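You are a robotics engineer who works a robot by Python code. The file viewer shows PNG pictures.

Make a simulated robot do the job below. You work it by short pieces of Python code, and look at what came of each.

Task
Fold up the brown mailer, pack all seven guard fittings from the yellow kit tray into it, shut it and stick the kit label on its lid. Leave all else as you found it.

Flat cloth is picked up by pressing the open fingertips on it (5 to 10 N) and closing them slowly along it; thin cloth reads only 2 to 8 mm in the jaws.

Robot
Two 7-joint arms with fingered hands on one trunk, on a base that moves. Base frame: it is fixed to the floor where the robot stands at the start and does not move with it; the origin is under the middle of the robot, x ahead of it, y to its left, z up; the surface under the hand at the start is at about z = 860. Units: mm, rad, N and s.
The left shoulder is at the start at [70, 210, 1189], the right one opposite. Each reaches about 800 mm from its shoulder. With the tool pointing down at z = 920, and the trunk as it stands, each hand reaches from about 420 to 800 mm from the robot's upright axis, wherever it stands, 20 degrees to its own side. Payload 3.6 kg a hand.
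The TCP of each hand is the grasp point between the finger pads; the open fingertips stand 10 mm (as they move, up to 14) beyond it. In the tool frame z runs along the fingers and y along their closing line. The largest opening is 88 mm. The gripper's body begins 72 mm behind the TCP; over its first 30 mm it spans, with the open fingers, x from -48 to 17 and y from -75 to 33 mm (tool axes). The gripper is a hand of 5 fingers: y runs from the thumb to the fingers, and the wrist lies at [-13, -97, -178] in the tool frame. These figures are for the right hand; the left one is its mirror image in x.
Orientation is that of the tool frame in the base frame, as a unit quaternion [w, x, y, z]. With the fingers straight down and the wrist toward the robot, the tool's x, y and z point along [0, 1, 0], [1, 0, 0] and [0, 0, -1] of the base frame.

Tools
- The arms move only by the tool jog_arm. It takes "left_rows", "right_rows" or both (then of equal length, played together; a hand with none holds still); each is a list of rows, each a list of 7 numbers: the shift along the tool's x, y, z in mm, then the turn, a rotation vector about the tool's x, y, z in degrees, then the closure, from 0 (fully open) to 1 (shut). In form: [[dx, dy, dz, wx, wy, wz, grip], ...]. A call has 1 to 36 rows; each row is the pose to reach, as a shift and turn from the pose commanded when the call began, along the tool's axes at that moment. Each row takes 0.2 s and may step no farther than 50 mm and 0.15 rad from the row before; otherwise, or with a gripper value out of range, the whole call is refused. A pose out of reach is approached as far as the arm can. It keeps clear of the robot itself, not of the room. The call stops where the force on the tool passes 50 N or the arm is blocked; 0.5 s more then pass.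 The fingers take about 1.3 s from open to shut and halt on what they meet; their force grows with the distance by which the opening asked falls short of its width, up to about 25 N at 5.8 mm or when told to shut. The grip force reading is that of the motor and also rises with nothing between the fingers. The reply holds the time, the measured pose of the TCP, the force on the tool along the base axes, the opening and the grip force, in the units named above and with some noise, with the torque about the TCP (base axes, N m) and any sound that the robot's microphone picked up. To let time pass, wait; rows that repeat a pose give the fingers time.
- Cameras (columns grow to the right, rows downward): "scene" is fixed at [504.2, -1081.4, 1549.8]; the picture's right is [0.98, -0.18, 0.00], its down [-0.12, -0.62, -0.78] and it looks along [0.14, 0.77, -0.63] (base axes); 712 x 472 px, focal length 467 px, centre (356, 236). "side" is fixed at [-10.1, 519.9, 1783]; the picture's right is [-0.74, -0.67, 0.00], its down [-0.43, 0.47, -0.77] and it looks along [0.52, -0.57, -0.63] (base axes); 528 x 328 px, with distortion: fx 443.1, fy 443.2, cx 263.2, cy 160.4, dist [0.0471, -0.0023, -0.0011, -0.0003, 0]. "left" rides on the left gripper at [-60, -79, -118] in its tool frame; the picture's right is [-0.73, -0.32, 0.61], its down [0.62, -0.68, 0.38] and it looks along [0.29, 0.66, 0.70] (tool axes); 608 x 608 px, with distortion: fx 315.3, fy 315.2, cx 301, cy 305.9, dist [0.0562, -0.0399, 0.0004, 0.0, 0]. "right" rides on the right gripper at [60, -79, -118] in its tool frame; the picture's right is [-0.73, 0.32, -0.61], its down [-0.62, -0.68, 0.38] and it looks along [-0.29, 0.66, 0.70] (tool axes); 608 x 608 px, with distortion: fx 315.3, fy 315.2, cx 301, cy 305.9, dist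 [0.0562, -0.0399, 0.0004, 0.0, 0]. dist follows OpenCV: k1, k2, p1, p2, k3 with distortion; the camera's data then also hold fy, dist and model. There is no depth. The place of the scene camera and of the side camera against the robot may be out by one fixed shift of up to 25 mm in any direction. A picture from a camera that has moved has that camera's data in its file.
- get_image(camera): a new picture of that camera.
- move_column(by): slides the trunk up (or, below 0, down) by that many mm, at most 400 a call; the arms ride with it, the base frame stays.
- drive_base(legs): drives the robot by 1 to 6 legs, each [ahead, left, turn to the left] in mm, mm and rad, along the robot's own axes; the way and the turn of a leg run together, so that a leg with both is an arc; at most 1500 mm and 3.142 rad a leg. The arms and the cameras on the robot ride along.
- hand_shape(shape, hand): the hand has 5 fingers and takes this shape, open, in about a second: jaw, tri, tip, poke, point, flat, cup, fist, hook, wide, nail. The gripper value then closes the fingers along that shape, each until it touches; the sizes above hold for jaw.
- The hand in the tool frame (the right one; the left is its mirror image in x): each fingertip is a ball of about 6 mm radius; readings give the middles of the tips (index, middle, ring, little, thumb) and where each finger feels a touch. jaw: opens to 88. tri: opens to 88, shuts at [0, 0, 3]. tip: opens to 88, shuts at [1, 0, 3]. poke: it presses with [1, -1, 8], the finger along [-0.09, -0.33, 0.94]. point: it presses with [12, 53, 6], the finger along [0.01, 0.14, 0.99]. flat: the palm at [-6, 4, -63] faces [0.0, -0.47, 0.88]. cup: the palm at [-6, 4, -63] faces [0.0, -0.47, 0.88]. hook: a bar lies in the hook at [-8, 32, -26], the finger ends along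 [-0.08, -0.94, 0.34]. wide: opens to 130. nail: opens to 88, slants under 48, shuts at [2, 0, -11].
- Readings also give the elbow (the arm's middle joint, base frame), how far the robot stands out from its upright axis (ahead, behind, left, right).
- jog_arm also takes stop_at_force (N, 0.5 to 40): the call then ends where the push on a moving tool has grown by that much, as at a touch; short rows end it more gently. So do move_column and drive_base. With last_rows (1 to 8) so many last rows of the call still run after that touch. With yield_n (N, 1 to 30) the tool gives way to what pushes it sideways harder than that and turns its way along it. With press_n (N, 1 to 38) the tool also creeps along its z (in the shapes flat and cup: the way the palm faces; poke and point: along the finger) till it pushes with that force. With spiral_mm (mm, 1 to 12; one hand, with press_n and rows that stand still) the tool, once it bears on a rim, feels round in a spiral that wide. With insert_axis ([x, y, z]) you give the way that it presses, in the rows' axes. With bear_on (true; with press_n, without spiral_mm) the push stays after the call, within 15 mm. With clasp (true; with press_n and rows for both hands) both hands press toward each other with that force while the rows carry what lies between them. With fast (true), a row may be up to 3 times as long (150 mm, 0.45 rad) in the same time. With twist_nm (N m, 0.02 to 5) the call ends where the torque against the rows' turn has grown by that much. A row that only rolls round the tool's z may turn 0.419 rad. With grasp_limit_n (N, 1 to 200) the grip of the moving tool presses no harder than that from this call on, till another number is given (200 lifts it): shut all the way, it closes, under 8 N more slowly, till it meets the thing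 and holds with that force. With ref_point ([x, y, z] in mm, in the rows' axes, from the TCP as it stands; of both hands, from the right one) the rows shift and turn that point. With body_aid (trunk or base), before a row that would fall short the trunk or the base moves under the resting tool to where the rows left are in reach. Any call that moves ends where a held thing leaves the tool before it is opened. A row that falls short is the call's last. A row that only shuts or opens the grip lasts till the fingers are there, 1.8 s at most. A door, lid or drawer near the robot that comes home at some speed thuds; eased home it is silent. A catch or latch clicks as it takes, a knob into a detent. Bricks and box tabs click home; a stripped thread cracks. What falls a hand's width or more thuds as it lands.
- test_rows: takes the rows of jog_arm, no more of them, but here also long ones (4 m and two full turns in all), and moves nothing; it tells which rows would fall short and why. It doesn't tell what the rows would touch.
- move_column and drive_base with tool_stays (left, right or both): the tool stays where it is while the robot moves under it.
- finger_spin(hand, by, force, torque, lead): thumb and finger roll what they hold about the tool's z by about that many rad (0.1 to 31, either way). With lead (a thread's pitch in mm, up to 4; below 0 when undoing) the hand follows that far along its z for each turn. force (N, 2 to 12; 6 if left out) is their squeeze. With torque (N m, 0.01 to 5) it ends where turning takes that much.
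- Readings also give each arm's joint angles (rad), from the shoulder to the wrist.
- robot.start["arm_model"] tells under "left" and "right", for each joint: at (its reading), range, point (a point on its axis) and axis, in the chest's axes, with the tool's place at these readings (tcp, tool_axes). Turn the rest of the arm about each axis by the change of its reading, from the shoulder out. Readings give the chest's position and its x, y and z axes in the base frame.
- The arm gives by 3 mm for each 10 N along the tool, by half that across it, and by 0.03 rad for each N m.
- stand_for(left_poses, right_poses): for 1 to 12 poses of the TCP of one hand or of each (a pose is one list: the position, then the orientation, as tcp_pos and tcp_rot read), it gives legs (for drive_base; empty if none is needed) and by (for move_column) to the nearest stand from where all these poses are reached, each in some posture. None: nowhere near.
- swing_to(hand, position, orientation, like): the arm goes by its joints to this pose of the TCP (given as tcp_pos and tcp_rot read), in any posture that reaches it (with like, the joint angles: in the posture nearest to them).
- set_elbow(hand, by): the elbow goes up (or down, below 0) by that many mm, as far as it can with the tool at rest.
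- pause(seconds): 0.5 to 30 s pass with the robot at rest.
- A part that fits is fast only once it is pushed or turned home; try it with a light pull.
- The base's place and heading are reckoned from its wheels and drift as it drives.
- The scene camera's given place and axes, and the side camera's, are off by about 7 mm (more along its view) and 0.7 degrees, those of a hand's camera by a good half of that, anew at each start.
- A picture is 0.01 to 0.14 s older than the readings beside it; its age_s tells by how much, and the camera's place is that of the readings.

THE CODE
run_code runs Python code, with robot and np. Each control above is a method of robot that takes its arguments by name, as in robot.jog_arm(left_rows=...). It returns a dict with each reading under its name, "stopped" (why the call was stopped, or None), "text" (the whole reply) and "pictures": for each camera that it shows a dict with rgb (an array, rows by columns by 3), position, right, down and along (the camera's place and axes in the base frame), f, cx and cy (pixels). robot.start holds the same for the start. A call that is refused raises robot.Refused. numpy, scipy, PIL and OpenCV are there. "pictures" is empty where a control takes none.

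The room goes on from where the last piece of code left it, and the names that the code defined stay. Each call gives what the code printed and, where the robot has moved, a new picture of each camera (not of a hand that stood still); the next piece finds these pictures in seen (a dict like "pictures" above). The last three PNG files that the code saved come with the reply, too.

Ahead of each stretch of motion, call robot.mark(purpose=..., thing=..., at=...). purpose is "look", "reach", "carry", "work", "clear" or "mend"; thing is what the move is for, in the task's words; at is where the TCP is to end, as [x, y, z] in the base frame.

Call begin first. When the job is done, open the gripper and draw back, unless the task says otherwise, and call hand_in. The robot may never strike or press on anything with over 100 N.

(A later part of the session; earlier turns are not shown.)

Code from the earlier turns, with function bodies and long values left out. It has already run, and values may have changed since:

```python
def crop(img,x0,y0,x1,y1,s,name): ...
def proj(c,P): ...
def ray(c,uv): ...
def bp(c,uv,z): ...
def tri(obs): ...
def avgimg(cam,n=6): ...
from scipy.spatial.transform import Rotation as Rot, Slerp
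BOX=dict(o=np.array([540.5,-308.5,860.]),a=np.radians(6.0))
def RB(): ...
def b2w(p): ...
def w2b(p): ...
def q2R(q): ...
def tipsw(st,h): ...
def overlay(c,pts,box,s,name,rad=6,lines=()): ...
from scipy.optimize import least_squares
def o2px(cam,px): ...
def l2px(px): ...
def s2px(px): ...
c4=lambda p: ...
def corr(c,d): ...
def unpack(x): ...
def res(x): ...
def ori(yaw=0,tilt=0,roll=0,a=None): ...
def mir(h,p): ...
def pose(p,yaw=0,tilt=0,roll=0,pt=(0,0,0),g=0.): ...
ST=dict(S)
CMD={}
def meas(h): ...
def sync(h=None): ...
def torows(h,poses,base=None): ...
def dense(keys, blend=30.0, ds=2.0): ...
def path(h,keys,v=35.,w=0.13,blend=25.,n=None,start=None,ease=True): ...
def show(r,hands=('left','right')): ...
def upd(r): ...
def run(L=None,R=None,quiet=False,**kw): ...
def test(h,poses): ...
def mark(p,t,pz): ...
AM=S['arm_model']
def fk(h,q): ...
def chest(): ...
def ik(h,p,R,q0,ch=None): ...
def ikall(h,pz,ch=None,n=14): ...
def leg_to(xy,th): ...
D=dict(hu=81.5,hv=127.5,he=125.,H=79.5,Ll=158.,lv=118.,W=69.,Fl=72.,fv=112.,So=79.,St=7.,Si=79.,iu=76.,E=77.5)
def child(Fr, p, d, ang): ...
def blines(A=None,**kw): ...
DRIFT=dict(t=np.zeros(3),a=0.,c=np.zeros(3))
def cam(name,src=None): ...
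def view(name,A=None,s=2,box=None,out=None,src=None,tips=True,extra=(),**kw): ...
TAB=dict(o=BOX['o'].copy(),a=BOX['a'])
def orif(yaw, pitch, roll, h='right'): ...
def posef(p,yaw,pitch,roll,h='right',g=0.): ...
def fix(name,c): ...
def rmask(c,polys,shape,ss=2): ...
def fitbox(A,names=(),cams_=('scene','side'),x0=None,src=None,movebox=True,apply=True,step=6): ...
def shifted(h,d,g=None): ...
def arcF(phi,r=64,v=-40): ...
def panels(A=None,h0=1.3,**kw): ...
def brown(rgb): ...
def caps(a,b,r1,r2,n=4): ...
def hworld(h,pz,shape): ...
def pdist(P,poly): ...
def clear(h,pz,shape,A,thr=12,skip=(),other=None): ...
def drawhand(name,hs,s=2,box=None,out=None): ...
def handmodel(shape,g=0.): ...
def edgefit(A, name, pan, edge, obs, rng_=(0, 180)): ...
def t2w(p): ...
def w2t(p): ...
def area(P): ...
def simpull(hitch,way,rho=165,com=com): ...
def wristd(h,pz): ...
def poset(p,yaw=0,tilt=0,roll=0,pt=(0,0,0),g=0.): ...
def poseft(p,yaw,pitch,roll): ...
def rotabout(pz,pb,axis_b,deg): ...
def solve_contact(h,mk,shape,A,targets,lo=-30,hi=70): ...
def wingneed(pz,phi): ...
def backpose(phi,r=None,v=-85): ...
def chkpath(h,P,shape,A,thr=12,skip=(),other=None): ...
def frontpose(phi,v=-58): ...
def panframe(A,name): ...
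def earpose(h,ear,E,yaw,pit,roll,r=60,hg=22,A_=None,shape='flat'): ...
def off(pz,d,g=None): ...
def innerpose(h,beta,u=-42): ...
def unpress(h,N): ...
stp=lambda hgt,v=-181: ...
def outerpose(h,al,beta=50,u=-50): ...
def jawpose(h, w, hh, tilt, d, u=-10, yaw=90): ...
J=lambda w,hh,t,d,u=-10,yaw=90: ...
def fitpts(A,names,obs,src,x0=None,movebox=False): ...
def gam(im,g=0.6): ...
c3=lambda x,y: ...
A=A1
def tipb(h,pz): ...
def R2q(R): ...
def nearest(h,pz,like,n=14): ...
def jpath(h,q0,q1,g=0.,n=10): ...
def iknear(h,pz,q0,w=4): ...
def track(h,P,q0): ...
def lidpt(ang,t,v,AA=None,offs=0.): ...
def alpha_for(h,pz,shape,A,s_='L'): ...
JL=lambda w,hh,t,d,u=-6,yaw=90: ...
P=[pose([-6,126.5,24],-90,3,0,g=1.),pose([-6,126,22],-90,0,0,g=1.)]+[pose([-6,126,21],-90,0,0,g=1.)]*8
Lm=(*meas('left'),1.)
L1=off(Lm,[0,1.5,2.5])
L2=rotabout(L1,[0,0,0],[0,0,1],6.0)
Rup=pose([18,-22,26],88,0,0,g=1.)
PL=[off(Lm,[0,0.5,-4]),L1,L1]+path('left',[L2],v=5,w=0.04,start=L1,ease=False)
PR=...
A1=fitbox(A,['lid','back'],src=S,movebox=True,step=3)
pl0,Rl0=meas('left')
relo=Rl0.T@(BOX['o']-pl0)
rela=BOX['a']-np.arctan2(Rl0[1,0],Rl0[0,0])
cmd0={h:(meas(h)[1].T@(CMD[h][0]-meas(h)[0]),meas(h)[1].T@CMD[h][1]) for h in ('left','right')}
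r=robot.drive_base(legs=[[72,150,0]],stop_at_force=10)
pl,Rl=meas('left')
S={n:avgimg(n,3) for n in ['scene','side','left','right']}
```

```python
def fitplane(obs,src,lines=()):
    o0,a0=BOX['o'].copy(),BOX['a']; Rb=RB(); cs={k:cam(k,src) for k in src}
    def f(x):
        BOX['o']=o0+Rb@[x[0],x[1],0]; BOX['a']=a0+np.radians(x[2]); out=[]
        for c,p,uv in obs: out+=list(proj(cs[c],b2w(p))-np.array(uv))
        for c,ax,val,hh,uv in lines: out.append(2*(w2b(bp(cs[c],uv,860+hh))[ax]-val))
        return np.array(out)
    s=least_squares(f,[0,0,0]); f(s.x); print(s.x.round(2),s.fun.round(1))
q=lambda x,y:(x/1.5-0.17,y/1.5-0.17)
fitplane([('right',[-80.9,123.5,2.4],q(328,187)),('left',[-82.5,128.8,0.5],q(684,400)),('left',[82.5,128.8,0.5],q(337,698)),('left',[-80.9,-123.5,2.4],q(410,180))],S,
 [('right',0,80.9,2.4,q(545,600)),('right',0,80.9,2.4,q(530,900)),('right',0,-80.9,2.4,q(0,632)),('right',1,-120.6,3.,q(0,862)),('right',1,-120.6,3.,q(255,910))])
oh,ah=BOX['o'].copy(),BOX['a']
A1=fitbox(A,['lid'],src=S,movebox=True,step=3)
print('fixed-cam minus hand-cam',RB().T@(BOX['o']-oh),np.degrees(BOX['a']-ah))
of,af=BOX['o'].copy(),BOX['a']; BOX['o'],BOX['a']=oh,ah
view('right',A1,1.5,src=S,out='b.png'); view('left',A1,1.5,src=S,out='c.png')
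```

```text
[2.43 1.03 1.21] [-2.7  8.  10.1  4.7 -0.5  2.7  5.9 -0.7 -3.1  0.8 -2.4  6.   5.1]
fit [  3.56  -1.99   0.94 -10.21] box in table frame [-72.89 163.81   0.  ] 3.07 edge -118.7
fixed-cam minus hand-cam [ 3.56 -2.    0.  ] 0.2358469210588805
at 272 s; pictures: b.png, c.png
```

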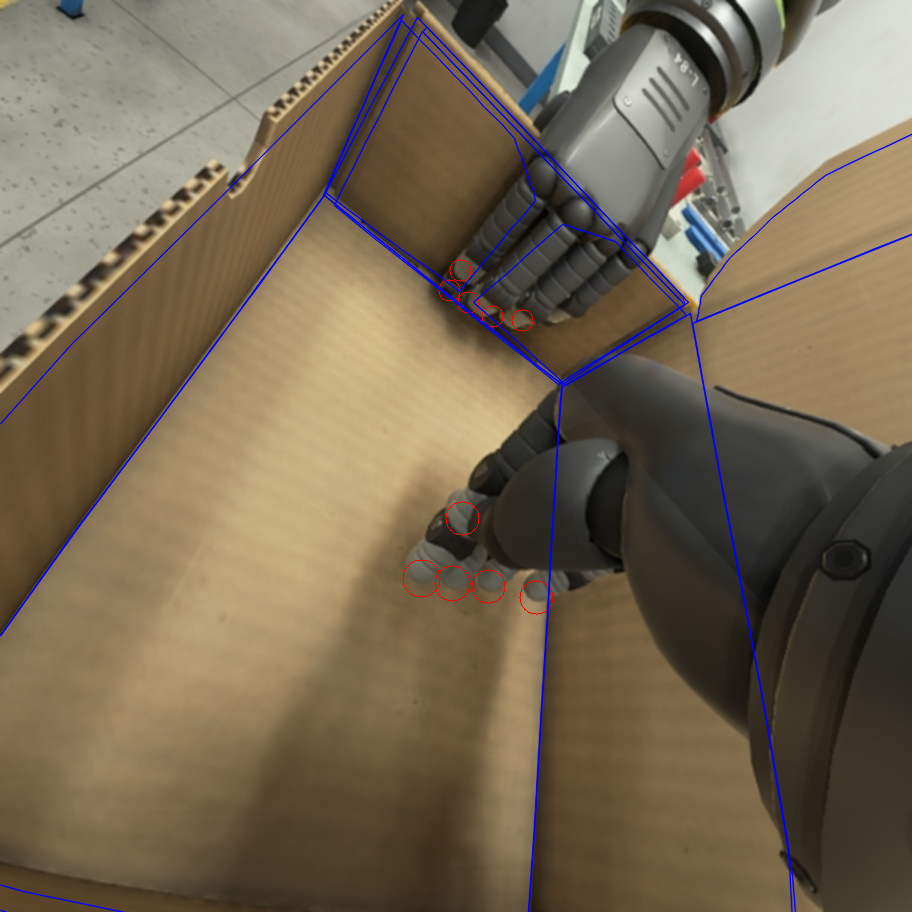

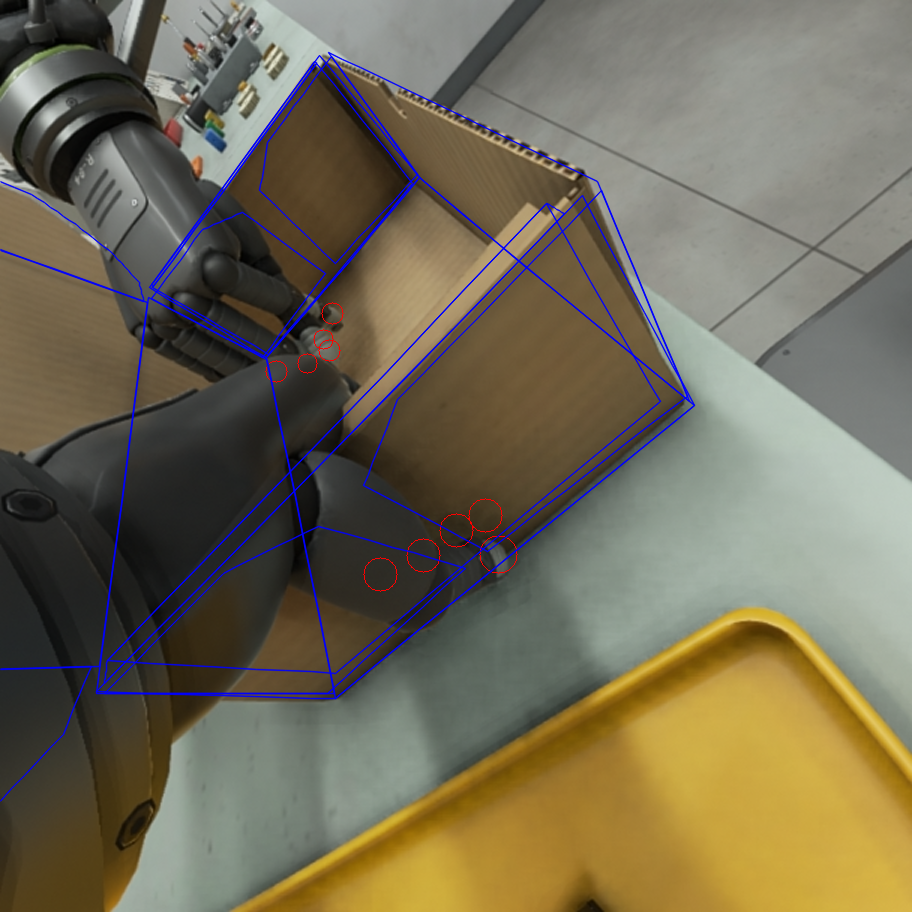

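```python
dd=oh-of; dd[2]=0; DRIFT['t']=DRIFT['t']+dd; TAB['o']=TAB['o']+dd; A['lid']=-10.2
def lidF(ang,AA=None):
    panels({**(AA or A),'lid':ang}); o,R=panels.FR['lid']; return o.copy(),R[:,0].copy(),R[:,2].copy()
def wingpose(h,ang,tt,nn,vv,d,dip=20,toe=0):
    # thumb tip at lid coords (t, n inside, vv outward of the wing crease); fingers d behind it
    o,T,N=lidF(ang); sv=1 if h=='left' else -1; V=np.array([0,sv,0.])
    a=np.radians(dip); z=-V*np.cos(a)-T*np.sin(a); y=-N
    b=np.radians(toe); z,y=z*np.cos(b)+y*np.sin(b),y*np.cos(b)-z*np.sin(b)
    R=RB()@np.array([np.cross(y,z),y,z]).T; p=b2w(o+T*tt+N*nn+V*(117.5+vv))
    return (p-R@[0,-d/2,2],R,float(np.clip((100-d)/88,0,1)))
def wingE(h,ang,E,x=54,tt=85,d=None,dn=0,**k):
    e=np.radians(E); nn=x*np.sin(e)-7.6*np.cos(e)+dn; vv=x*np.cos(e)+7.6*np.sin(e)
    return wingpose(h,ang,tt,nn,vv,d or nn+7.6,**k)
HR=pose([31,-24,10],89,0,0,g=1.); WR=hworld('right',HR,'jaw')
for a in (-10,0,5,10): print(a,clear('right',HR,'jaw',dict(A,lid=a),thr=8,skip=('base','table'))[:4])
WK=[(0,wingE('left',-10,0,d=80,dn=-14)),(0,wingE('left',-10,0,d=80)),(30,wingE('left',-10,30,d=80,dn=5)),(60,wingE('left',-10,60,d=76,dn=7)),(90,wingE('left',-10,90,d=66,dn=2)),(110,wingE('left',-10,110)),(127,wingE('left',-10,127))]
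ch=chest(); shL=ch[0]+ch[1]@[66.9,210.7,0]; shR=ch[0]+ch[1]@[66.9,-210,0]
for E,k in WK: print(E,w2b(k[0]).round(),round(wristd('left',k)),clear('left',k,'jaw',dict(A,wL=E),thr=8,other=WR)[:5])
Lo=pose([-6,126,104],-90,0,0,g=.65)
PL=path('left',[pose([-6,126,20],-90,0,0,g=.65),Lo,pose([40,215,150],-55,0,-25,g=.3),off(WK[0][1],[0,45,5]),WK[0][1]],v=35,blend=20)
Q=track('left',PL+[k for E,k in WK],np.array(ST['left_joint angles']))
for p,q_ in zip(PL+[k for E,k in WK],Q): print(w2b(p[0]).round(),q_.round(2))
print((RB().T@WK[0][1][1]).round(2),(RB().T@pose([40,215,150],-55,0,-25)[1]).round(2))
```

```text
-10 [(5, 'little', 'back'), (5, 'palm', 'back'), (7, 'palm', 'lid')]
0 [(-1, 'wrist', 'wR'), (0, 'wrist', 'lid'), (5, 'little', 'back'), (5, 'palm', 'back')]
5 [(-10, 'wrist', 'wR'), (-9, 'wrist', 'lid'), (1, 'flange', 'lid'), (5, 'little', 'back')]
10 [(-20, 'wrist', 'wR'), (-19, 'wrist', 'lid'), (-3, 'flange', 'lid'), (5, 'little', 'back')]
0 [167. 173. 149.] 503 []
0 [153. 173. 152.] 490 [(-1, 'thumb', 'wL')]
30 [121. 170. 160.] 458 [(-3, 'thumb', 'wL')]
60 [ 95. 153. 166.] 429 [(-2, 'thumb', 'wL')]
90 [ 84. 127. 169.] 413 [(1, 'thumb', 'wL'), (2, 'index', 'lid'), (2, 'index', 'wL'), (6, 'middle', 'lid'), (6, 'middle', 'wL')]
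110 [ 85. 108. 169.] 409 [(-2, 'index', 'lid'), (-1, 'middle', 'lid'), (-1, 'ring', 'lid'), (-1, 'ring', 'wL'), (0, 'thumb', 'wL')]
127 [ 87.  93. 168.] 410 [(-2, 'index', 'lid'), (-2, 'little', 'lid'), (-2, 'little', 'wL'), (-1, 'middle', 'lid'), (-1, 'ring', 'lid')]
[ -6. 124.  17.] [ 0.71  0.86 -1.21  1.72 -1.63  0.89  2.17]
[ -6. 126.  28.] [ 0.72  0.88 -1.21  1.76 -1.64  0.9   2.23]
[ -6. 126.  61.] [ 0.76  0.92 -1.18  1.84 -1.63  0.94  2.3 ]
[ -5. 127.  95.] [ 0.81  0.95 -1.16  1.91 -1.6   0.99  2.36]
[  2. 141. 112.] [ 0.82  0.98 -1.12  1.89 -1.52  1.01  2.41]
[  9. 156. 119.] [ 0.82  1.01 -1.1   1.85 -1.45  1.02  2.46]
[ 17. 171. 127.] [ 0.83  1.03 -1.07  1.81 -1.38  1.03  2.5 ]
[ 25. 185. 135.] [ 0.83  1.06 -1.05  1.76 -1.32  1.05  2.55]
[ 32. 200. 142.] [ 0.83  1.08 -1.04  1.71 -1.27  1.06  2.61]
[ 41. 213. 149.] [ 0.84  1.09 -1.02  1.66 -1.21  1.07  2.66]
[ 52. 215. 150.] [ 0.83  1.08 -1.01  1.6  -1.16  1.06  2.7 ]
[ 64. 216. 151.] [ 0.81  1.06 -1.    1.54 -1.11  1.03  2.74]
[ 77. 216. 151.] [ 0.8   1.04 -0.98  1.49 -1.06  1.01  2.79]
[ 89. 216. 152.] [ 0.79  1.02 -0.97  1.44 -1.01  0.98  2.84]
[101. 217. 152.] [ 0.78  1.01 -0.96  1.4  -0.97  0.95  2.89]
[113. 217. 152.] [ 0.76  0.99 -0.95  1.36 -0.93  0.91  2.96]
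[125. 217. 153.] [ 0.78  0.99 -1.    1.33 -0.86  0.85  3.  ]
[137. 218. 153.] [ 0.87  1.01 -1.16  1.31 -0.69  0.76  3.  ]
[149. 218. 154.] [ 0.95  1.01 -1.31  1.29 -0.53  0.68  3.  ]
[161. 218. 154.] [ 1.02  1.01 -1.43  1.28 -0.38  0.6   3.  ]
[167. 190. 151.] [ 1.07  0.98 -1.53  1.33 -0.29  0.49  3.  ]
[167. 173. 149.] [ 1.09  0.96 -1.55  1.35 -0.28  0.44  3.  ]
[167. 173. 149.] [ 1.09  0.96 -1.55  1.35 -0.28  0.44  3.  ]
[153. 173. 152.] [ 1.08  1.   -1.56  1.43 -0.28  0.41  3.  ]
[121. 170. 160.] [ 1.08  1.1  -1.58  1.6  -0.28  0.32  3.  ]
[ 95. 153. 166.] [ 1.1   1.14 -1.62  1.74 -0.28  0.22  3.  ]
[ 84. 127. 169.] [ 1.14  1.12 -1.68  1.82 -0.26  0.12  3.  ]
[ 85. 108. 169.] [ 1.17  1.08 -1.72  1.84 -0.25  0.07  3.  ]
[ 87.  93. 168.] [ 1.19  1.04 -1.74  1.83 -0.23  0.03  3.  ]
[[-0.22  0.97 -0.08]
 [ 0.34  0.   -0.94]
 [-0.91 -0.23 -0.33]] [[ 0.74  0.57 -0.35]
 [ 0.52 -0.82 -0.24]
 [-0.42  0.   -0.91]]
at 272 s; pictures: none, as the robot has not moved
```

```python
def wingkeys(h,dip=38,ang=-10,Emax=127):
    W=lambda E,**k: wingE(h,ang,E,dip=dip,**k)
    return [(0,W(0,d=80,dn=-14)),(0,W(0,d=80)),(30,W(30,d=80,dn=5)),(60,W(60,d=76,dn=7)),(90,W(90,d=66,dn=2)),(110,W(110)),(Emax,W(Emax))]
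WK=wingkeys('left')
for E,k in WK: print(E,w2b(k[0]).round(),round(wristd('left',k)),clear('left',k,'jaw',dict(A,wL=E),thr=8,other=WR)[:5])
def slerp(a,b,t): return Rot.from_matrix(a).__mul__(Rot.from_rotvec((Rot.from_matrix(a).inv()*Rot.from_matrix(b)).as_rotvec()*t)).as_matrix()
R0_=CMD['left'][1]; R1_=WK[0][1][1]
p0=(b2w([-7,127,14]),R0_,.65); p1=(b2w([-7,127,17]),R0_,.65)
PL=[p0,p1]+path('left',[(b2w([-7,128,104]),R0_,.65),(b2w([25,205,135]),slerp(R0_,R1_,.35),.45),(b2w([110,232,155]),slerp(R0_,R1_,.8),.25),off(WK[0][1],[0,40,10]),WK[0][1]],v=35,w=0.145,blend=20,start=p1)
chkpath('left',PL[4:],'jaw',A,thr=8,other=WR)
PW=path('left',[k for E,k in WK[1:]],v=12,blend=8,start=WK[0][1],ease=False)
print(len(PL),len(PW)); test('left',PL+PW if len(PL+PW)<=36 else (PL+PW)[::2])
for p,q_ in list(zip(PL+PW,track('left',PL+PW,np.array(ST['left_joint angles']))))[::4]: print(w2b(p[0]).round(),q_.round(2))
```

```text
0 [167. 173. 150.] 489 []
0 [153. 173. 153.] 475 [(-2, 'thumb', 'wL')]
30 [121. 170. 161.] 442 [(-3, 'thumb', 'wL')]
60 [ 95. 153. 167.] 413 [(-2, 'thumb', 'wL')]
90 [ 85. 127. 169.] 398 [(1, 'index', 'lid'), (1, 'index', 'wL'), (1, 'thumb', 'wL'), (8, 'middle', 'lid'), (8, 'middle', 'wL')]
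110 [ 85. 108. 169.] 395 [(-2, 'index', 'lid'), (-1, 'middle', 'lid'), (0, 'ring', 'lid'), (0, 'ring', 'wL'), (0, 'thumb', 'wL')]
127 [ 87.  93. 169.] 397 [(-2, 'index', 'lid'), (-1, 'index', 'wL'), (-1, 'middle', 'lid'), (-1, 'ring', 'lid'), (0, 'thumb', 'wL')]
left 7 [(4, 'middle', 'wL')]
left 8 [(4, 'index', 'wL')]
20 12
every row is in reach
left fingertips at the last pose, as now bent (base frame): [[529.0, -41.0, 1027.0], [527.0, -32.0, 1019.0], [522.0, -23.0, 1010.0], [518.0, -8.0, 1006.0], [513.0, -41.0, 1031.0]]
[ -7. 127.  14.] [ 0.7   0.86 -1.21  1.72 -1.62  0.9   2.14]
[ -5. 132. 103.] [ 0.82  0.96 -1.15  1.91 -1.55  1.01  2.31]
[ 21. 196. 131.] [ 0.76  1.12 -1.03  1.78 -1.24  0.95  2.48]
[ 72. 220. 146.] [ 0.77  1.11 -1.01  1.6  -1.11  0.87  2.82]
[136. 224. 157.] [ 1.44  1.07 -1.91  1.46 -0.55  0.52  3.  ]
[155. 173. 152.] [ 1.65  0.9  -2.26  1.5  -0.17  0.27  3.  ]
[112. 163. 163.] [ 1.78  0.97 -2.38  1.73 -0.17  0.15  3.  ]
[ 86. 127. 169.] [ 1.84  0.94 -2.44  1.88 -0.12 -0.01  3.  ]
at 274 s; pictures: scene, side
```

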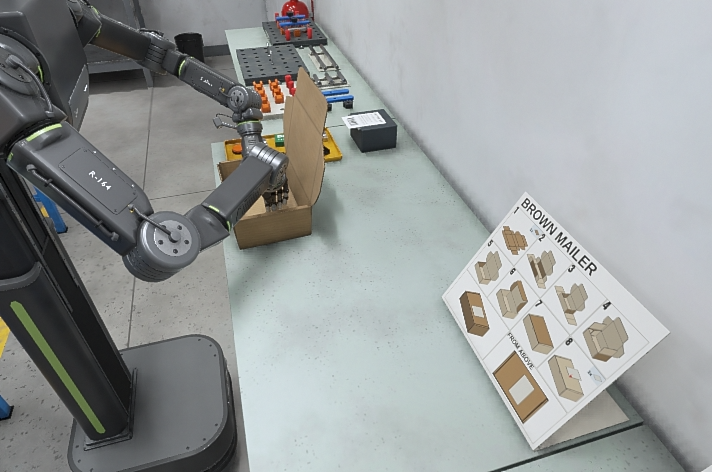

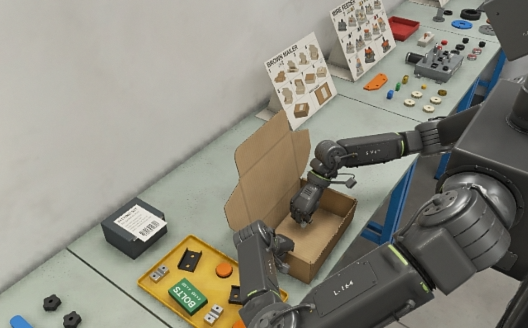

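```python
def wingkeys(h,dip=38,toe=0,ang=-10,Emax=127):
    def W(E,d=None,**k):
        e=np.radians(E); nn=54*np.sin(e)-7.6*np.cos(e)
        return wingE(h,ang,E,dip=dip,toe=toe,d=d or (nn+7.6)/np.cos(np.radians(toe)),**k)
    return [(0,W(0,d=80,dn=-14)),(0,W(0,d=80)),(30,W(30,d=80,dn=5)),(60,W(60,d=78,dn=7)),(90,W(90,d=70,dn=2)),(110,W(110)),(Emax,W(Emax))]
for dip,toe in ((38,-20),(50,-20),(50,0),(45,-30)):
    WK=wingkeys('left',dip,toe); R1_=WK[0][1][1]
    PP=path('left',[(b2w([-7,128,104]),R0_,.65),(b2w([25,205,135]),slerp(R0_,R1_,.35),.45)]+[k for E,k in WK],v=35,w=0.145)
    Q=np.array(track('left',PP,np.array(ST['left_joint angles'])))
    print(dip,toe,'rot',round(np.degrees(Rot.from_matrix(R0_.T@R1_).magnitude())),'maxJ7',Q[:,6].max().round(2),Q[-1].round(2),round(wristd('left',WK[0][1])),[clear('left',k,'jaw',dict(A,wL=E),thr=3,other=WR)[:3] for E,k in (WK[1],WK[3],WK[-1])])
```

```text
38 -20 rot 105 maxJ7 3.0 [ 1.76  0.71 -2.4   1.58 -0.01  0.45  3.  ] 553 [[(1, 'thumb', 'wL')], [(-3, 'thumb', 'wL')], [(-2, 'index', 'lid'), (-1, 'middle', 'lid'), (-1, 'thumb', 'wL')]]
50 -20 rot 102 maxJ7 3.0 [ 1.88  0.58 -2.57  1.58  0.02  0.44  3.  ] 546 [[(1, 'thumb', 'wL')], [(-3, 'thumb', 'wL')], [(-6, 'palm', 'lid'), (-6, 'palm', 'wL'), (-2, 'index', 'lid')]]
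50 0 rot 104 maxJ7 3.0 [ 1.97  0.71 -2.53  1.91  0.71 -0.17  2.27] 481 [[(-2, 'thumb', 'wL')], [(-3, 'thumb', 'wL')], [(-6, 'index', 'lid'), (-6, 'index', 'wL'), (-6, 'palm', 'lid')]]
45 -30 rot 102 maxJ7 3.0 [ 1.81  0.51 -2.56  1.39  0.09  0.71  3.  ] 580 [[(1, 'thumb', 'wL')], [(-3, 'thumb', 'wL')], [(-2, 'index', 'lid'), (-1, 'middle', 'lid'), (-1, 'thumb', 'wL')]]
at 274 s; pictures: none, as the robot has not moved
```

```python
mark('work','mailer floor',HR)
r=run(R=[pose([22,-24,22],87,0,0,g=.8),pose([29,-24,17],88,0,0,g=1.)]+[pose([30,-24,13],88,0,0,g=1.)]*6,press_n=22,bear_on=True)
WK=wingkeys('left',36,0); R1_=WK[0][1][1]
p0=(b2w([-9,126,16]),R0_,.65); p1=(b2w([-9,126,19]),R0_,.65)
PL=[p0,p1]+path('left',[(b2w([-9,127,104]),R0_,.65),(b2w([15,215,132]),slerp(R0_,R1_,.35),.45),(b2w([105,242,155]),slerp(R0_,R1_,.8),.25),off(WK[0][1],[0,42,10]),WK[0][1]],v=35,w=0.145,blend=20,start=p1)
chkpath('left',PL[4:],'jaw',A,thr=8,other=WR)
mark('reach','mailer lid left wing',WK[0][1])
r=run(L=PL)
S={n:avgimg(n,2) for n in ['scene','side','left']}
view('side',A,4,box=(180,90,400,300),src=S,out='a.png'); view('left',A,1.5,src=S,out='c.png')
```

```text
t 276.6 stopped: None
right tcp [ 27.6  -22.86   8.3 ] err [0. 0. 0.] 0.0 F [-2.91  2.    8.4 ] w 0.0 gf 25.4 elb [-186. -313.  214.] q [ 0.65  0.4  -1.02  1.46 -1.92  1.1   2.27]
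  > left_mean force: [1.65, -1.44, 0.05]
  > left_touch: [[-4.2, 3.8, 2.7], [8.0, 4.4, 0.8], [21.7, 2.6, -1.0], -, [-1.6, -5.5, 1.0]]
  > right_mean force: [-2.95, 1.05, 8.14]
  > right_still pressing with: 22
  > right_touch: [-, [-6.0, -2.1, -1.3], [-19.2, -1.9, 4.4], -, -]
  > right joints allow a turn about the tool's z of: [0.873, -1.396]
t 282.1 stopped: None
left tcp [168.78 173.34 148.5 ] err [ 1.95  0.22 -1.07] 0.9 F [ 0.56 -0.29 -0.5 ] w 68.6 gf 0.1 elb [-124.  422.  428.] q [ 1.6   0.87 -2.21  1.41 -0.11  0.33  2.95]
  > right_still pressing with: 22
  > right_touch: [[6.2, -9.4, -0.2], [-5.1, -5.4, 1.2], [-19.8, -3.3, 4.2], -, -]
  > left joints allow a turn about the tool's z of: [1.222, -0.175]
at 282 s; pictures: scene, right, left, side, a.png, c.png
```

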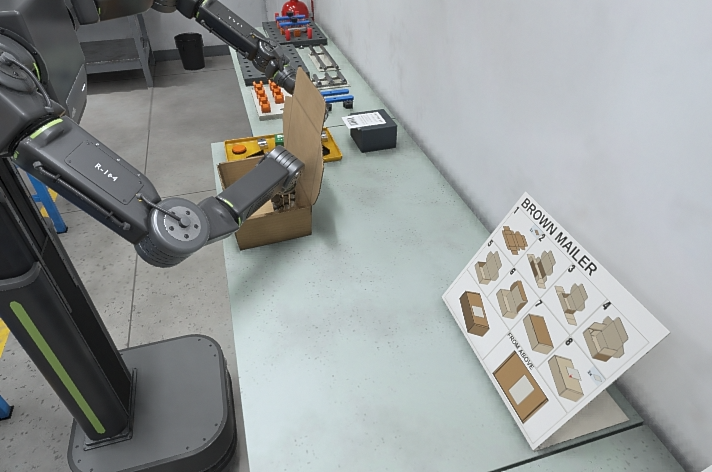

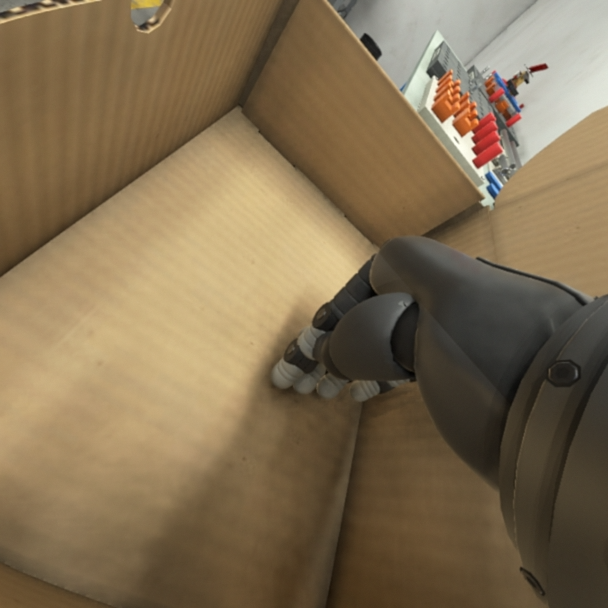

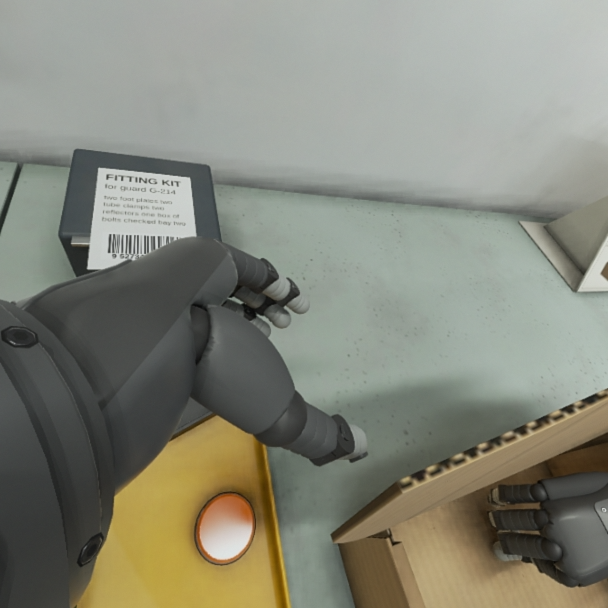

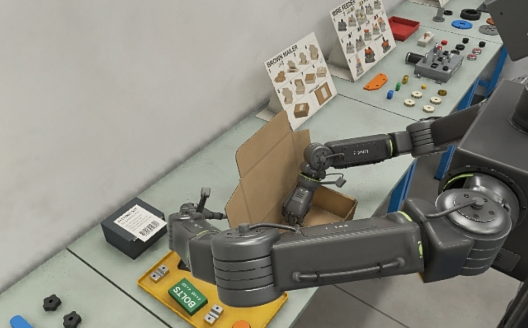

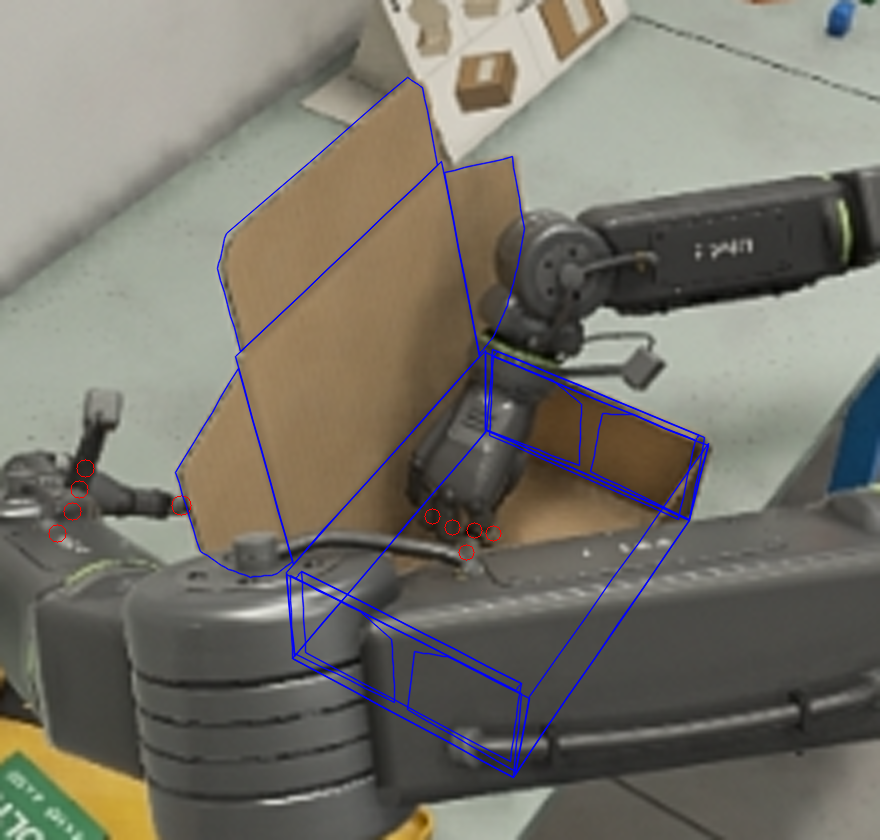

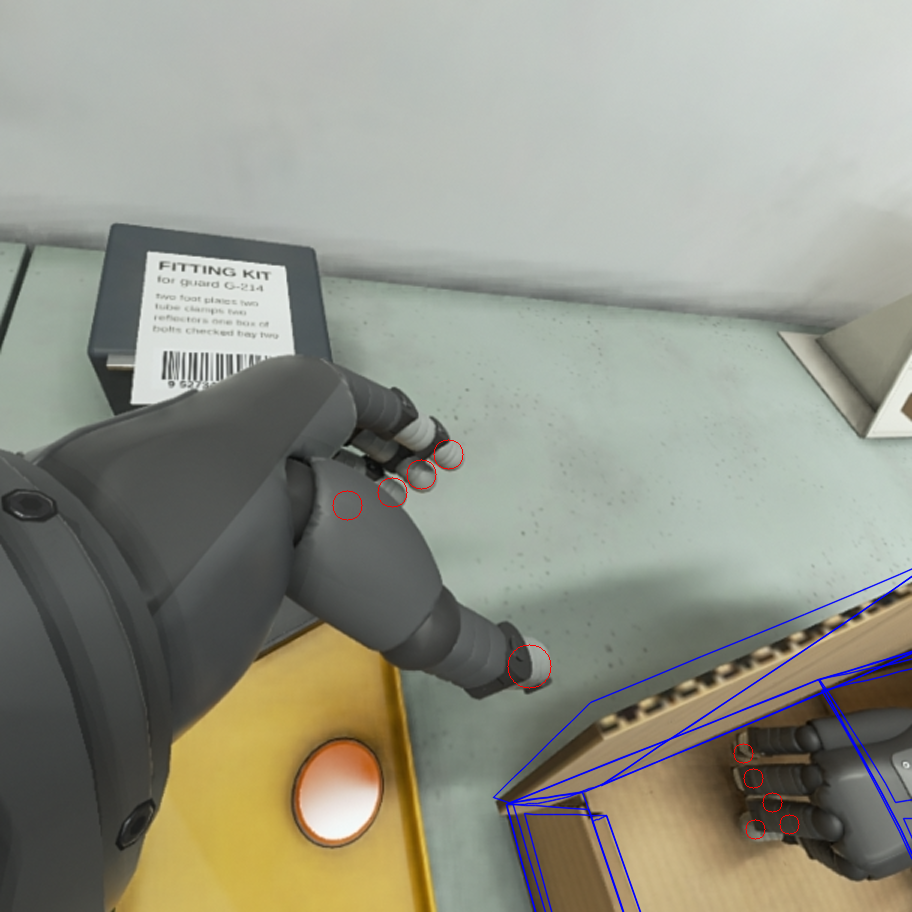

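```python
LAB1={'left':avgimg('left',8)}
print(np.array(ST['right_contact_force']),w2b(meas('right')[0]))
PW=path('left',[k for E,k in WK[1:]],v=11,blend=8,start=WK[0][1],ease=False)
mark('work','mailer lid left wing',WK[-1][1])
r=run(L=PW+[PW[-1]]*2); show(r,['right'])
S={n:avgimg(n,1) for n in ['scene','side','left','right']}
AA=dict(A,wL=127)
view('side',AA,4,box=(180,90,400,300),src=S,out='a.png'); view('right',AA,1.5,src=S,out='b.png'); view('left',AA,1.5,src=S,out='c.png')
```

```text
[-5.4 -1.3 23. ] [ 28.22 -21.54   6.7 ]
t 285.6 stopped: None
left tcp [ 90.14  91.92 167.9 ] err [ 2.69 -0.77 -0.73] 0.7 F [-2.14  1.77  0.1 ] w 50.0 gf 0.1 elb [-128.  425.  458.] q [ 1.75  0.87 -2.35  1.87  0.12 -0.06  2.79]
  > left_mean force: [-0.48, 1.42, -0.3]
  > left_touch: [-, -, -, -, [-3.7, -33.8, 5.2]]
  > right_mean force: [-4.54, -1.3, 22.45]
  > right_still pressing with: 22
  > right_touch: [[6.5, -9.3, 0.0], [-5.1, -5.4, 1.3], [-20.5, -2.6, 4.1], -, -]
  > left joints allow a turn about the tool's z of: [1.92, -0.175]
t 285.6 stopped: None
right tcp [ 28.52 -21.59   6.7 ] err [ 0.92  1.27 -1.6 ] 0.4 F [-3.98  1.06 21.8 ] w 0.0 gf 24.7 elb [-184. -309.  217.] q [ 0.65  0.39 -1.02  1.44 -1.92  1.09  2.25]
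  > left_mean force: [-0.48, 1.42, -0.3]
  > left_touch: [-, -, -, -, [-3.7, -33.8, 5.2]]
  > right_mean force: [-4.54, -1.3, 22.45]
  > right_still pressing with: 22
  > right_touch: [[6.5, -9.3, 0.0], [-5.1, -5.4, 1.3], [-20.5, -2.6, 4.1], -, -]
  > left joints allow a turn about the tool's z of: [1.92, -0.175]
at 286 s; pictures: scene, left, side, a.png, b.png, c.png
```

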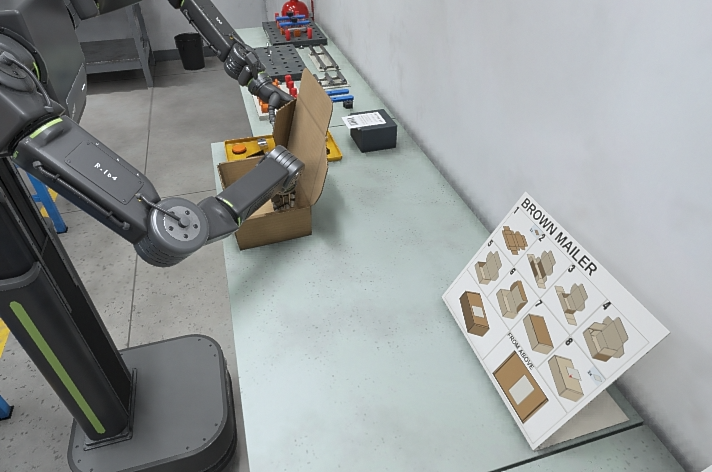

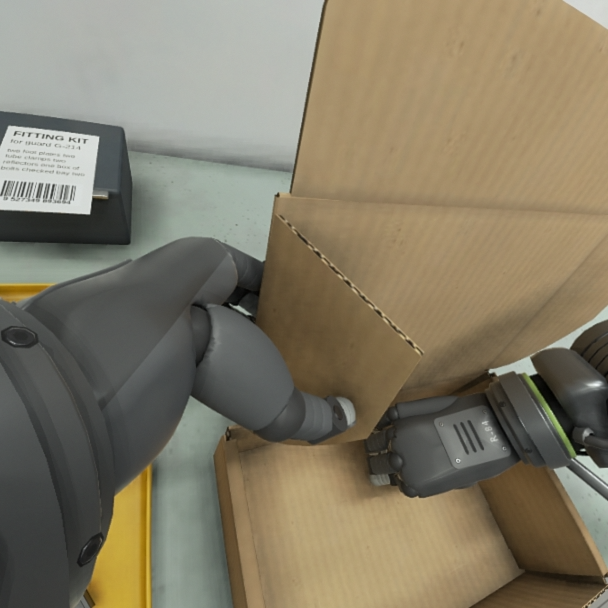

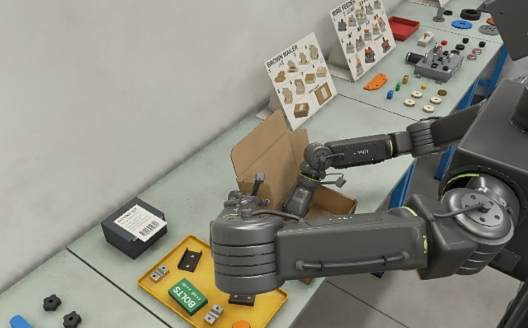

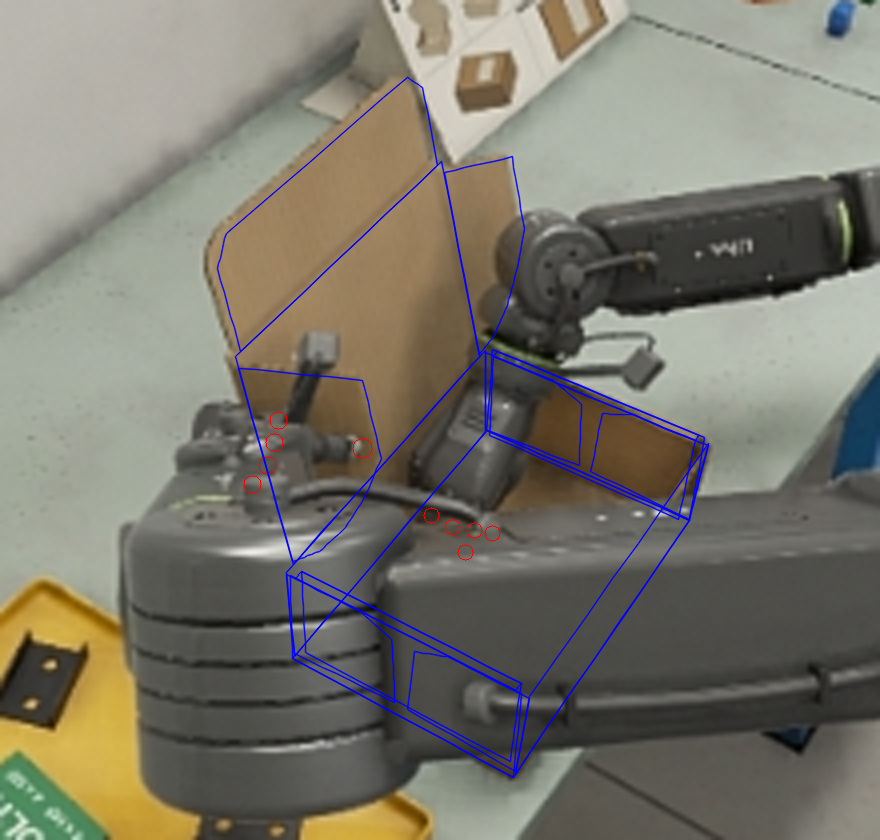

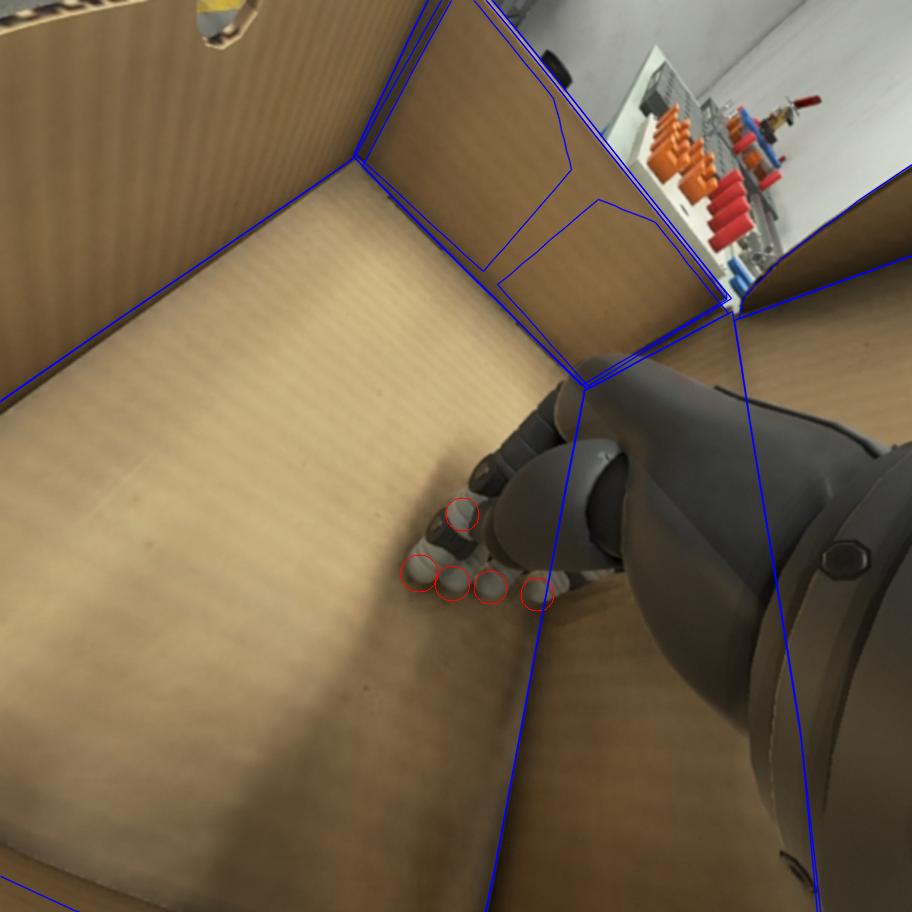

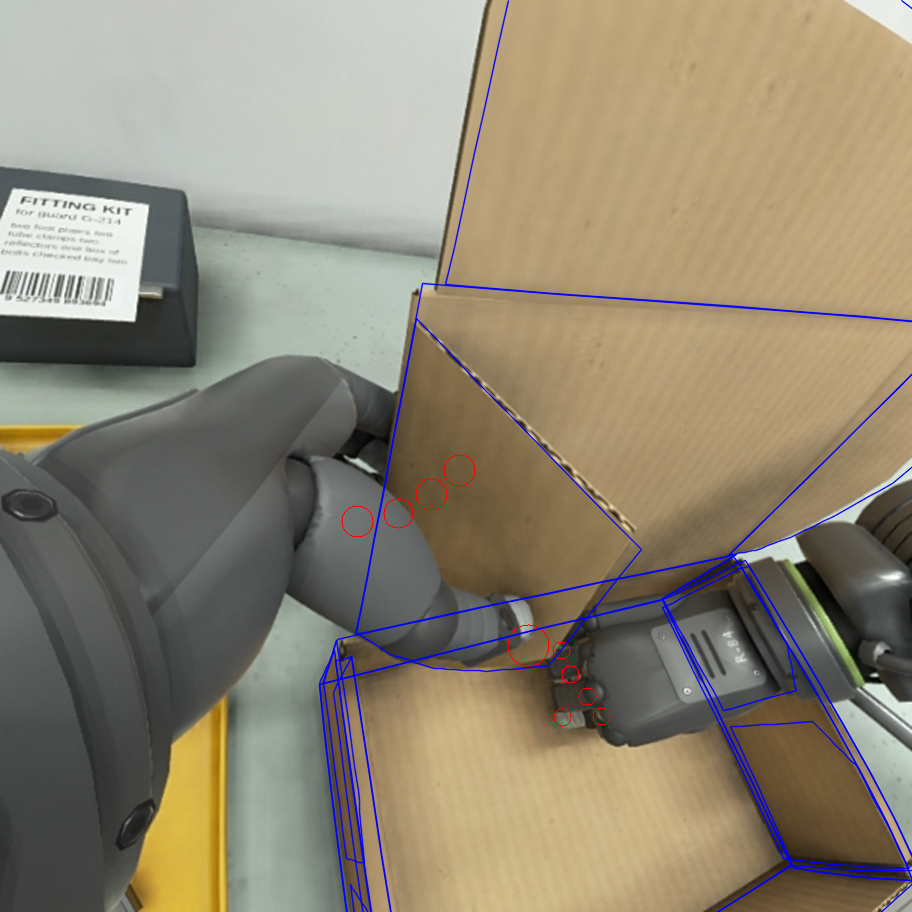

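```python
LAB2={'left':avgimg('left',8)}
A['wL']=62
def flappose(h,F,lidang=-10,vv=62,dep=14,back=9,d=13,dn=0):
    o,T,N=lidF(lidang); c=o+T*D['Ll']; f=np.radians(F); e=T*np.cos(f)+N*np.sin(f); m=N*np.cos(f)-T*np.sin(f)
    b=np.radians(F+back); eb=T*np.cos(b)+N*np.sin(b); mb=N*np.cos(b)-T*np.sin(b)
    z=-eb; y=-mb; R=RB()@np.array([np.cross(y,z),y,z]).T
    p=b2w(c+e*dep+m*dn+np.array([0,vv,0.]))
    return (p-R@[0,0,3],R,float(np.clip((100-d)/88,0,1)) if d>13 else 1.)
WKb=[wingE('left',-10,105,dip=36,d=70),wingE('left',-10,80,dip=36,d=72,x=56),wingpose('left',-10,92,42,58,72,dip=42)]
F0=flappose('left',0,vv=62,d=50,back=4); Fs=flappose('left',0,vv=150,d=56,back=4,dep=18)
mid=wingpose('left',-10,150,30,62,62,dip=70)
P1=path('left',WKb+[mid,Fs,F0],v=28,blend=14)
for i,pz in enumerate(P1): 
    c=clear('left',pz,'jaw',A,thr=6,other=WR)
    if c and i>2: print(i,c[:3])
FK=[flappose('left',F,la) for F,la in ((0,-10),(20,-11),(40,-13),(60,-16),(80,-19),(97,-22))]
for k,(F,la) in zip(FK,((0,-10),(20,-11),(40,-13),(60,-16),(80,-19),(97,-22))): print(F,w2b(k[0]).round(),round(wristd('left',k)),clear('left',k,'jaw',dict(A,flap=F,lid=la),thr=10,other=WR,skip=('flap',))[:4])
P2=path('left',FK,v=12,w=0.11,blend=4,start=F0)
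print(len(P1),len(P2)); test('left',P1+P2)
for p,q_ in list(zip(P1+P2,track('left',P1+P2,np.array(ST['left_joint angles']))))[::3]: print(w2b(p[0]).round(),q_.round(2))
```

```text
11 [(0, 'palm', 'flap'), (5, 'index', 'flap')]
12 [(0, 'palm', 'flap'), (5, 'index', 'flap'), (5, 'ring', 'flap')]
13 [(-1, 'palm', 'flap'), (0, 'little', 'flap'), (5, 'index', 'flap')]
0 [128.  62. 253.] 419 [(8, 'index', 'lid'), (8, 'middle', 'lid'), (8, 'thumb', 'lid')]
20 [125.  62. 252.] 366 [(8, 'index', 'lid'), (8, 'middle', 'lid'), (8, 'thumb', 'lid')]
40 [125.  62. 249.] 341 [(8, 'index', 'lid'), (8, 'middle', 'lid'), (8, 'thumb', 'lid')]
60 [129.  62. 244.] 348 [(8, 'index', 'lid'), (8, 'middle', 'lid'), (8, 'thumb', 'lid')]
80 [134.  62. 237.] 383 [(8, 'index', 'lid'), (8, 'middle', 'lid'), (8, 'thumb', 'lid')]
97 [140.  62. 230.] 429 [(8, 'index', 'lid'), (8, 'middle', 'lid'), (8, 'thumb', 'lid')]
14 17
left hand would fall short: row 4, 5, 6, 7, 8, 9, 10, 11, 12, 13, 14, 15, 16, 17, 18, 19, 20, 21, 22, 23, 24, 25 (row 4: joint 3, 7 at its end (1 is at the shoulder); short by 11.0 mm and 0.052 rad; another posture of the arm reaches the last pose; with body_aid the robot looks for a place from which the rows are in reach)
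left fingertips at the last pose, as now bent (base frame): [[587.0, -64.0, 1115.0], [585.0, -50.0, 1115.0], [580.0, -36.0, 1116.0], [568.0, -25.0, 1120.0], [576.0, -61.0, 1061.0]]
[ 88. 107. 168.] [ 1.75  0.92 -2.35  1.86  0.11 -0.03  2.78]
[105. 177. 179.] [ 1.96  0.93 -2.57  1.75 -0.16  0.16  3.  ]
[121. 180. 221.] [ 2.03  0.81 -2.57  1.58 -0.33  0.39  3.  ]
[128. 154. 253.] [ 2.11  0.62 -2.57  1.45 -0.49  0.57  3.  ]
[128.  75. 253.] [ 2.1   0.43 -2.57  1.46 -0.35  0.47  3.  ]
[128.  62. 253.] [ 2.1   0.43 -2.57  1.52 -0.33  0.34  3.  ]
[126.  62. 252.] [ 2.29  0.2  -2.57  1.97  0.91 -0.77  2.16]
[125.  62. 250.] [ 2.18  0.19 -2.56  2.1   0.48 -1.18  2.48]
[128.  62. 245.] [ 2.03  0.23 -2.57  2.09  0.18 -1.41  2.53]
[133.  62. 238.] [ 0.85  0.61 -1.48  1.95 -0.9  -1.41  1.69]
[140.  62. 230.] [ 0.76  0.54 -1.48  1.73 -1.27 -1.41  1.89]
at 286 s; pictures: scene, side
```

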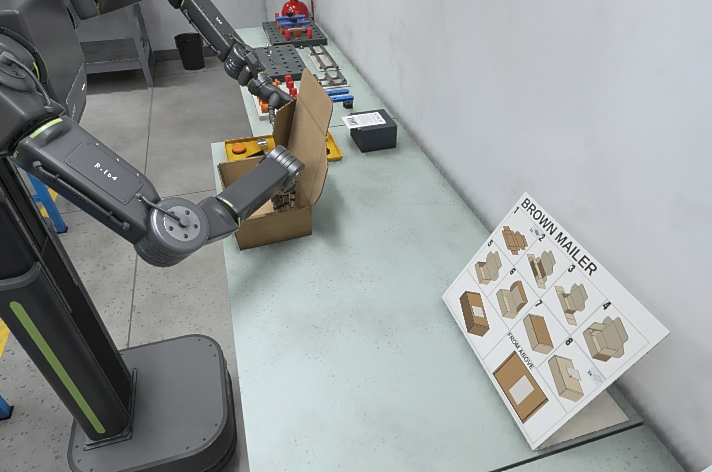

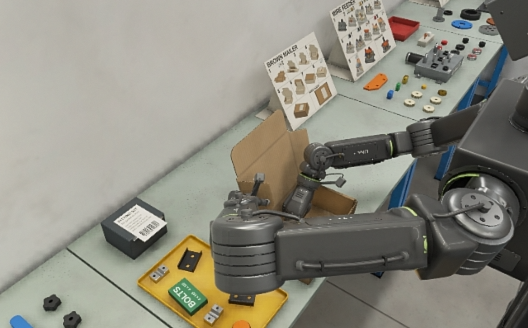

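```python
def swivel(h,pz,ch=None,n=30):
    s=ikall(h,pz,ch=ch,n=n); return [(o[0].round(2).tolist(),round(float(o[1]),2),int(w2b(o[2][3])[2])) for o in s[:5]]
for F,k in zip((0,20,40,60,80,97),FK): print(F,swivel('left',k,n=16))
```

```text
0 [([1.93, 0.49, -2.05, 1.78, -1.9, 1.08, -1.69], 0.33, 529), ([1.93, 0.5, -2.04, 1.78, 1.23, -1.09, 1.45], 0.32, 527)]
20 [([1.97, 0.5, -2.17, 2.01, -2.4, 1.15, -1.25], 0.26, 534), ([1.94, 0.51, -2.14, 2.01, 0.73, -1.17, 1.86], 0.24, 527)]
40 [([0.25, -0.11, -0.36, 2.12, -0.43, -1.24, 0.29], 0.18, 153), ([0.3, -0.01, -0.43, 2.11, 2.74, 1.28, -2.73], 0.12, 155), ([2.06, 0.3, -2.46, 2.11, -2.77, 1.32, -0.76], 0.09, 561), ([1.96, 0.4, -2.34, 2.11, 0.33, -1.37, 2.24], 0.04, 532)]
60 [([0.19, 0.13, -0.53, 2.08, -0.67, -0.93, 0.72], 0.43, 144), ([0.27, 0.25, -0.64, 2.08, 2.47, 1.02, -2.28], 0.39, 155)]
80 [([0.17, 0.25, -0.64, 1.94, 1.91, 0.75, -1.82], 0.58, 147), ([0.14, 0.2, -0.59, 1.94, -1.25, -0.69, 1.29], 0.58, 143)]
97 [([0.18, 0.24, -0.66, 1.73, 1.33, 0.77, -1.27], 0.64, 147), ([0.23, 0.29, -0.74, 1.73, -1.74, -0.84, 1.85], 0.58, 153)]
at 286 s; pictures: none, as the robot has not moved
```

```python
qf=np.array([1.93,0.5,-2.04,1.78,1.23,-1.09,1.45])
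rg=np.array(AM['left']['range'])
for vv in (62,74):
  for sched in (((0,-10),(15,-20),(35,-30),(60,-39),(80,-44),(97,-46)),((0,-10),(15,-22),(35,-35),(60,-47),(80,-54),(97,-58))):
    FK=[flappose('left',F,la,vv=vv) for F,la in sched]; q_=qf; out=[]
    for k in path('left',FK,v=12,w=0.11,blend=4,start=FK[0]):
        q_,e=iknear('left',k,q_); out.append((e,q_))
    print(vv,sched[-1],'maxerr',round(max(e for e,_ in out),1),[o[1].round(2).tolist() for o in out[::4]],out[-1][1].round(2),w2b(FK[-1][0]).round(),round(wristd('left',FK[-1])))
```

```text
62 (97, -46) maxerr 0.3 [[1.92, 0.49, -2.05, 1.77, 1.2, -1.08, 1.46], [1.84, 0.47, -2.09, 1.76, 0.8, -1.04, 1.69], [1.66, 0.45, -2.16, 1.81, 0.13, -1.26, 2.07], [1.25, 0.51, -1.9, 1.7, -0.51, -1.41, 2.01]] [ 1.25  0.51 -1.9   1.7  -0.51 -1.41  2.01] [196.  62. 196.] 434
62 (97, -58) maxerr 0.0 [[1.92, 0.49, -2.04, 1.76, 1.22, -1.08, 1.45], [1.85, 0.45, -2.07, 1.66, 1.06, -1.0, 1.5], [1.72, 0.44, -2.11, 1.66, 0.57, -1.01, 1.8], [1.53, 0.4, -2.18, 1.64, -0.07, -1.26, 2.16]] [ 1.5   0.39 -2.19  1.62 -0.13 -1.29  2.19] [218.  62. 170.] 450
74 (97, -46) maxerr 0.2 [[1.92, 0.53, -2.05, 1.79, 1.2, -1.07, 1.45], [1.84, 0.51, -2.1, 1.78, 0.79, -1.04, 1.68], [1.65, 0.5, -2.15, 1.82, 0.1, -1.25, 2.05], [1.28, 0.53, -1.94, 1.72, -0.51, -1.41, 2.05]] [ 1.28  0.53 -1.94  1.72 -0.51 -1.41  2.05] [196.  74. 196.] 431
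74 (97, -58) maxerr 0.0 [[1.92, 0.52, -2.05, 1.78, 1.21, -1.07, 1.43], [1.86, 0.48, -2.08, 1.67, 1.05, -1.0, 1.48], [1.72, 0.47, -2.11, 1.67, 0.56, -1.0, 1.79], [1.52, 0.44, -2.16, 1.66, -0.09, -1.24, 2.15]] [ 1.49  0.43 -2.17  1.64 -0.16 -1.28  2.18] [218.  74. 170.] 447
at 286 s; pictures: none, as the robot has not moved
```

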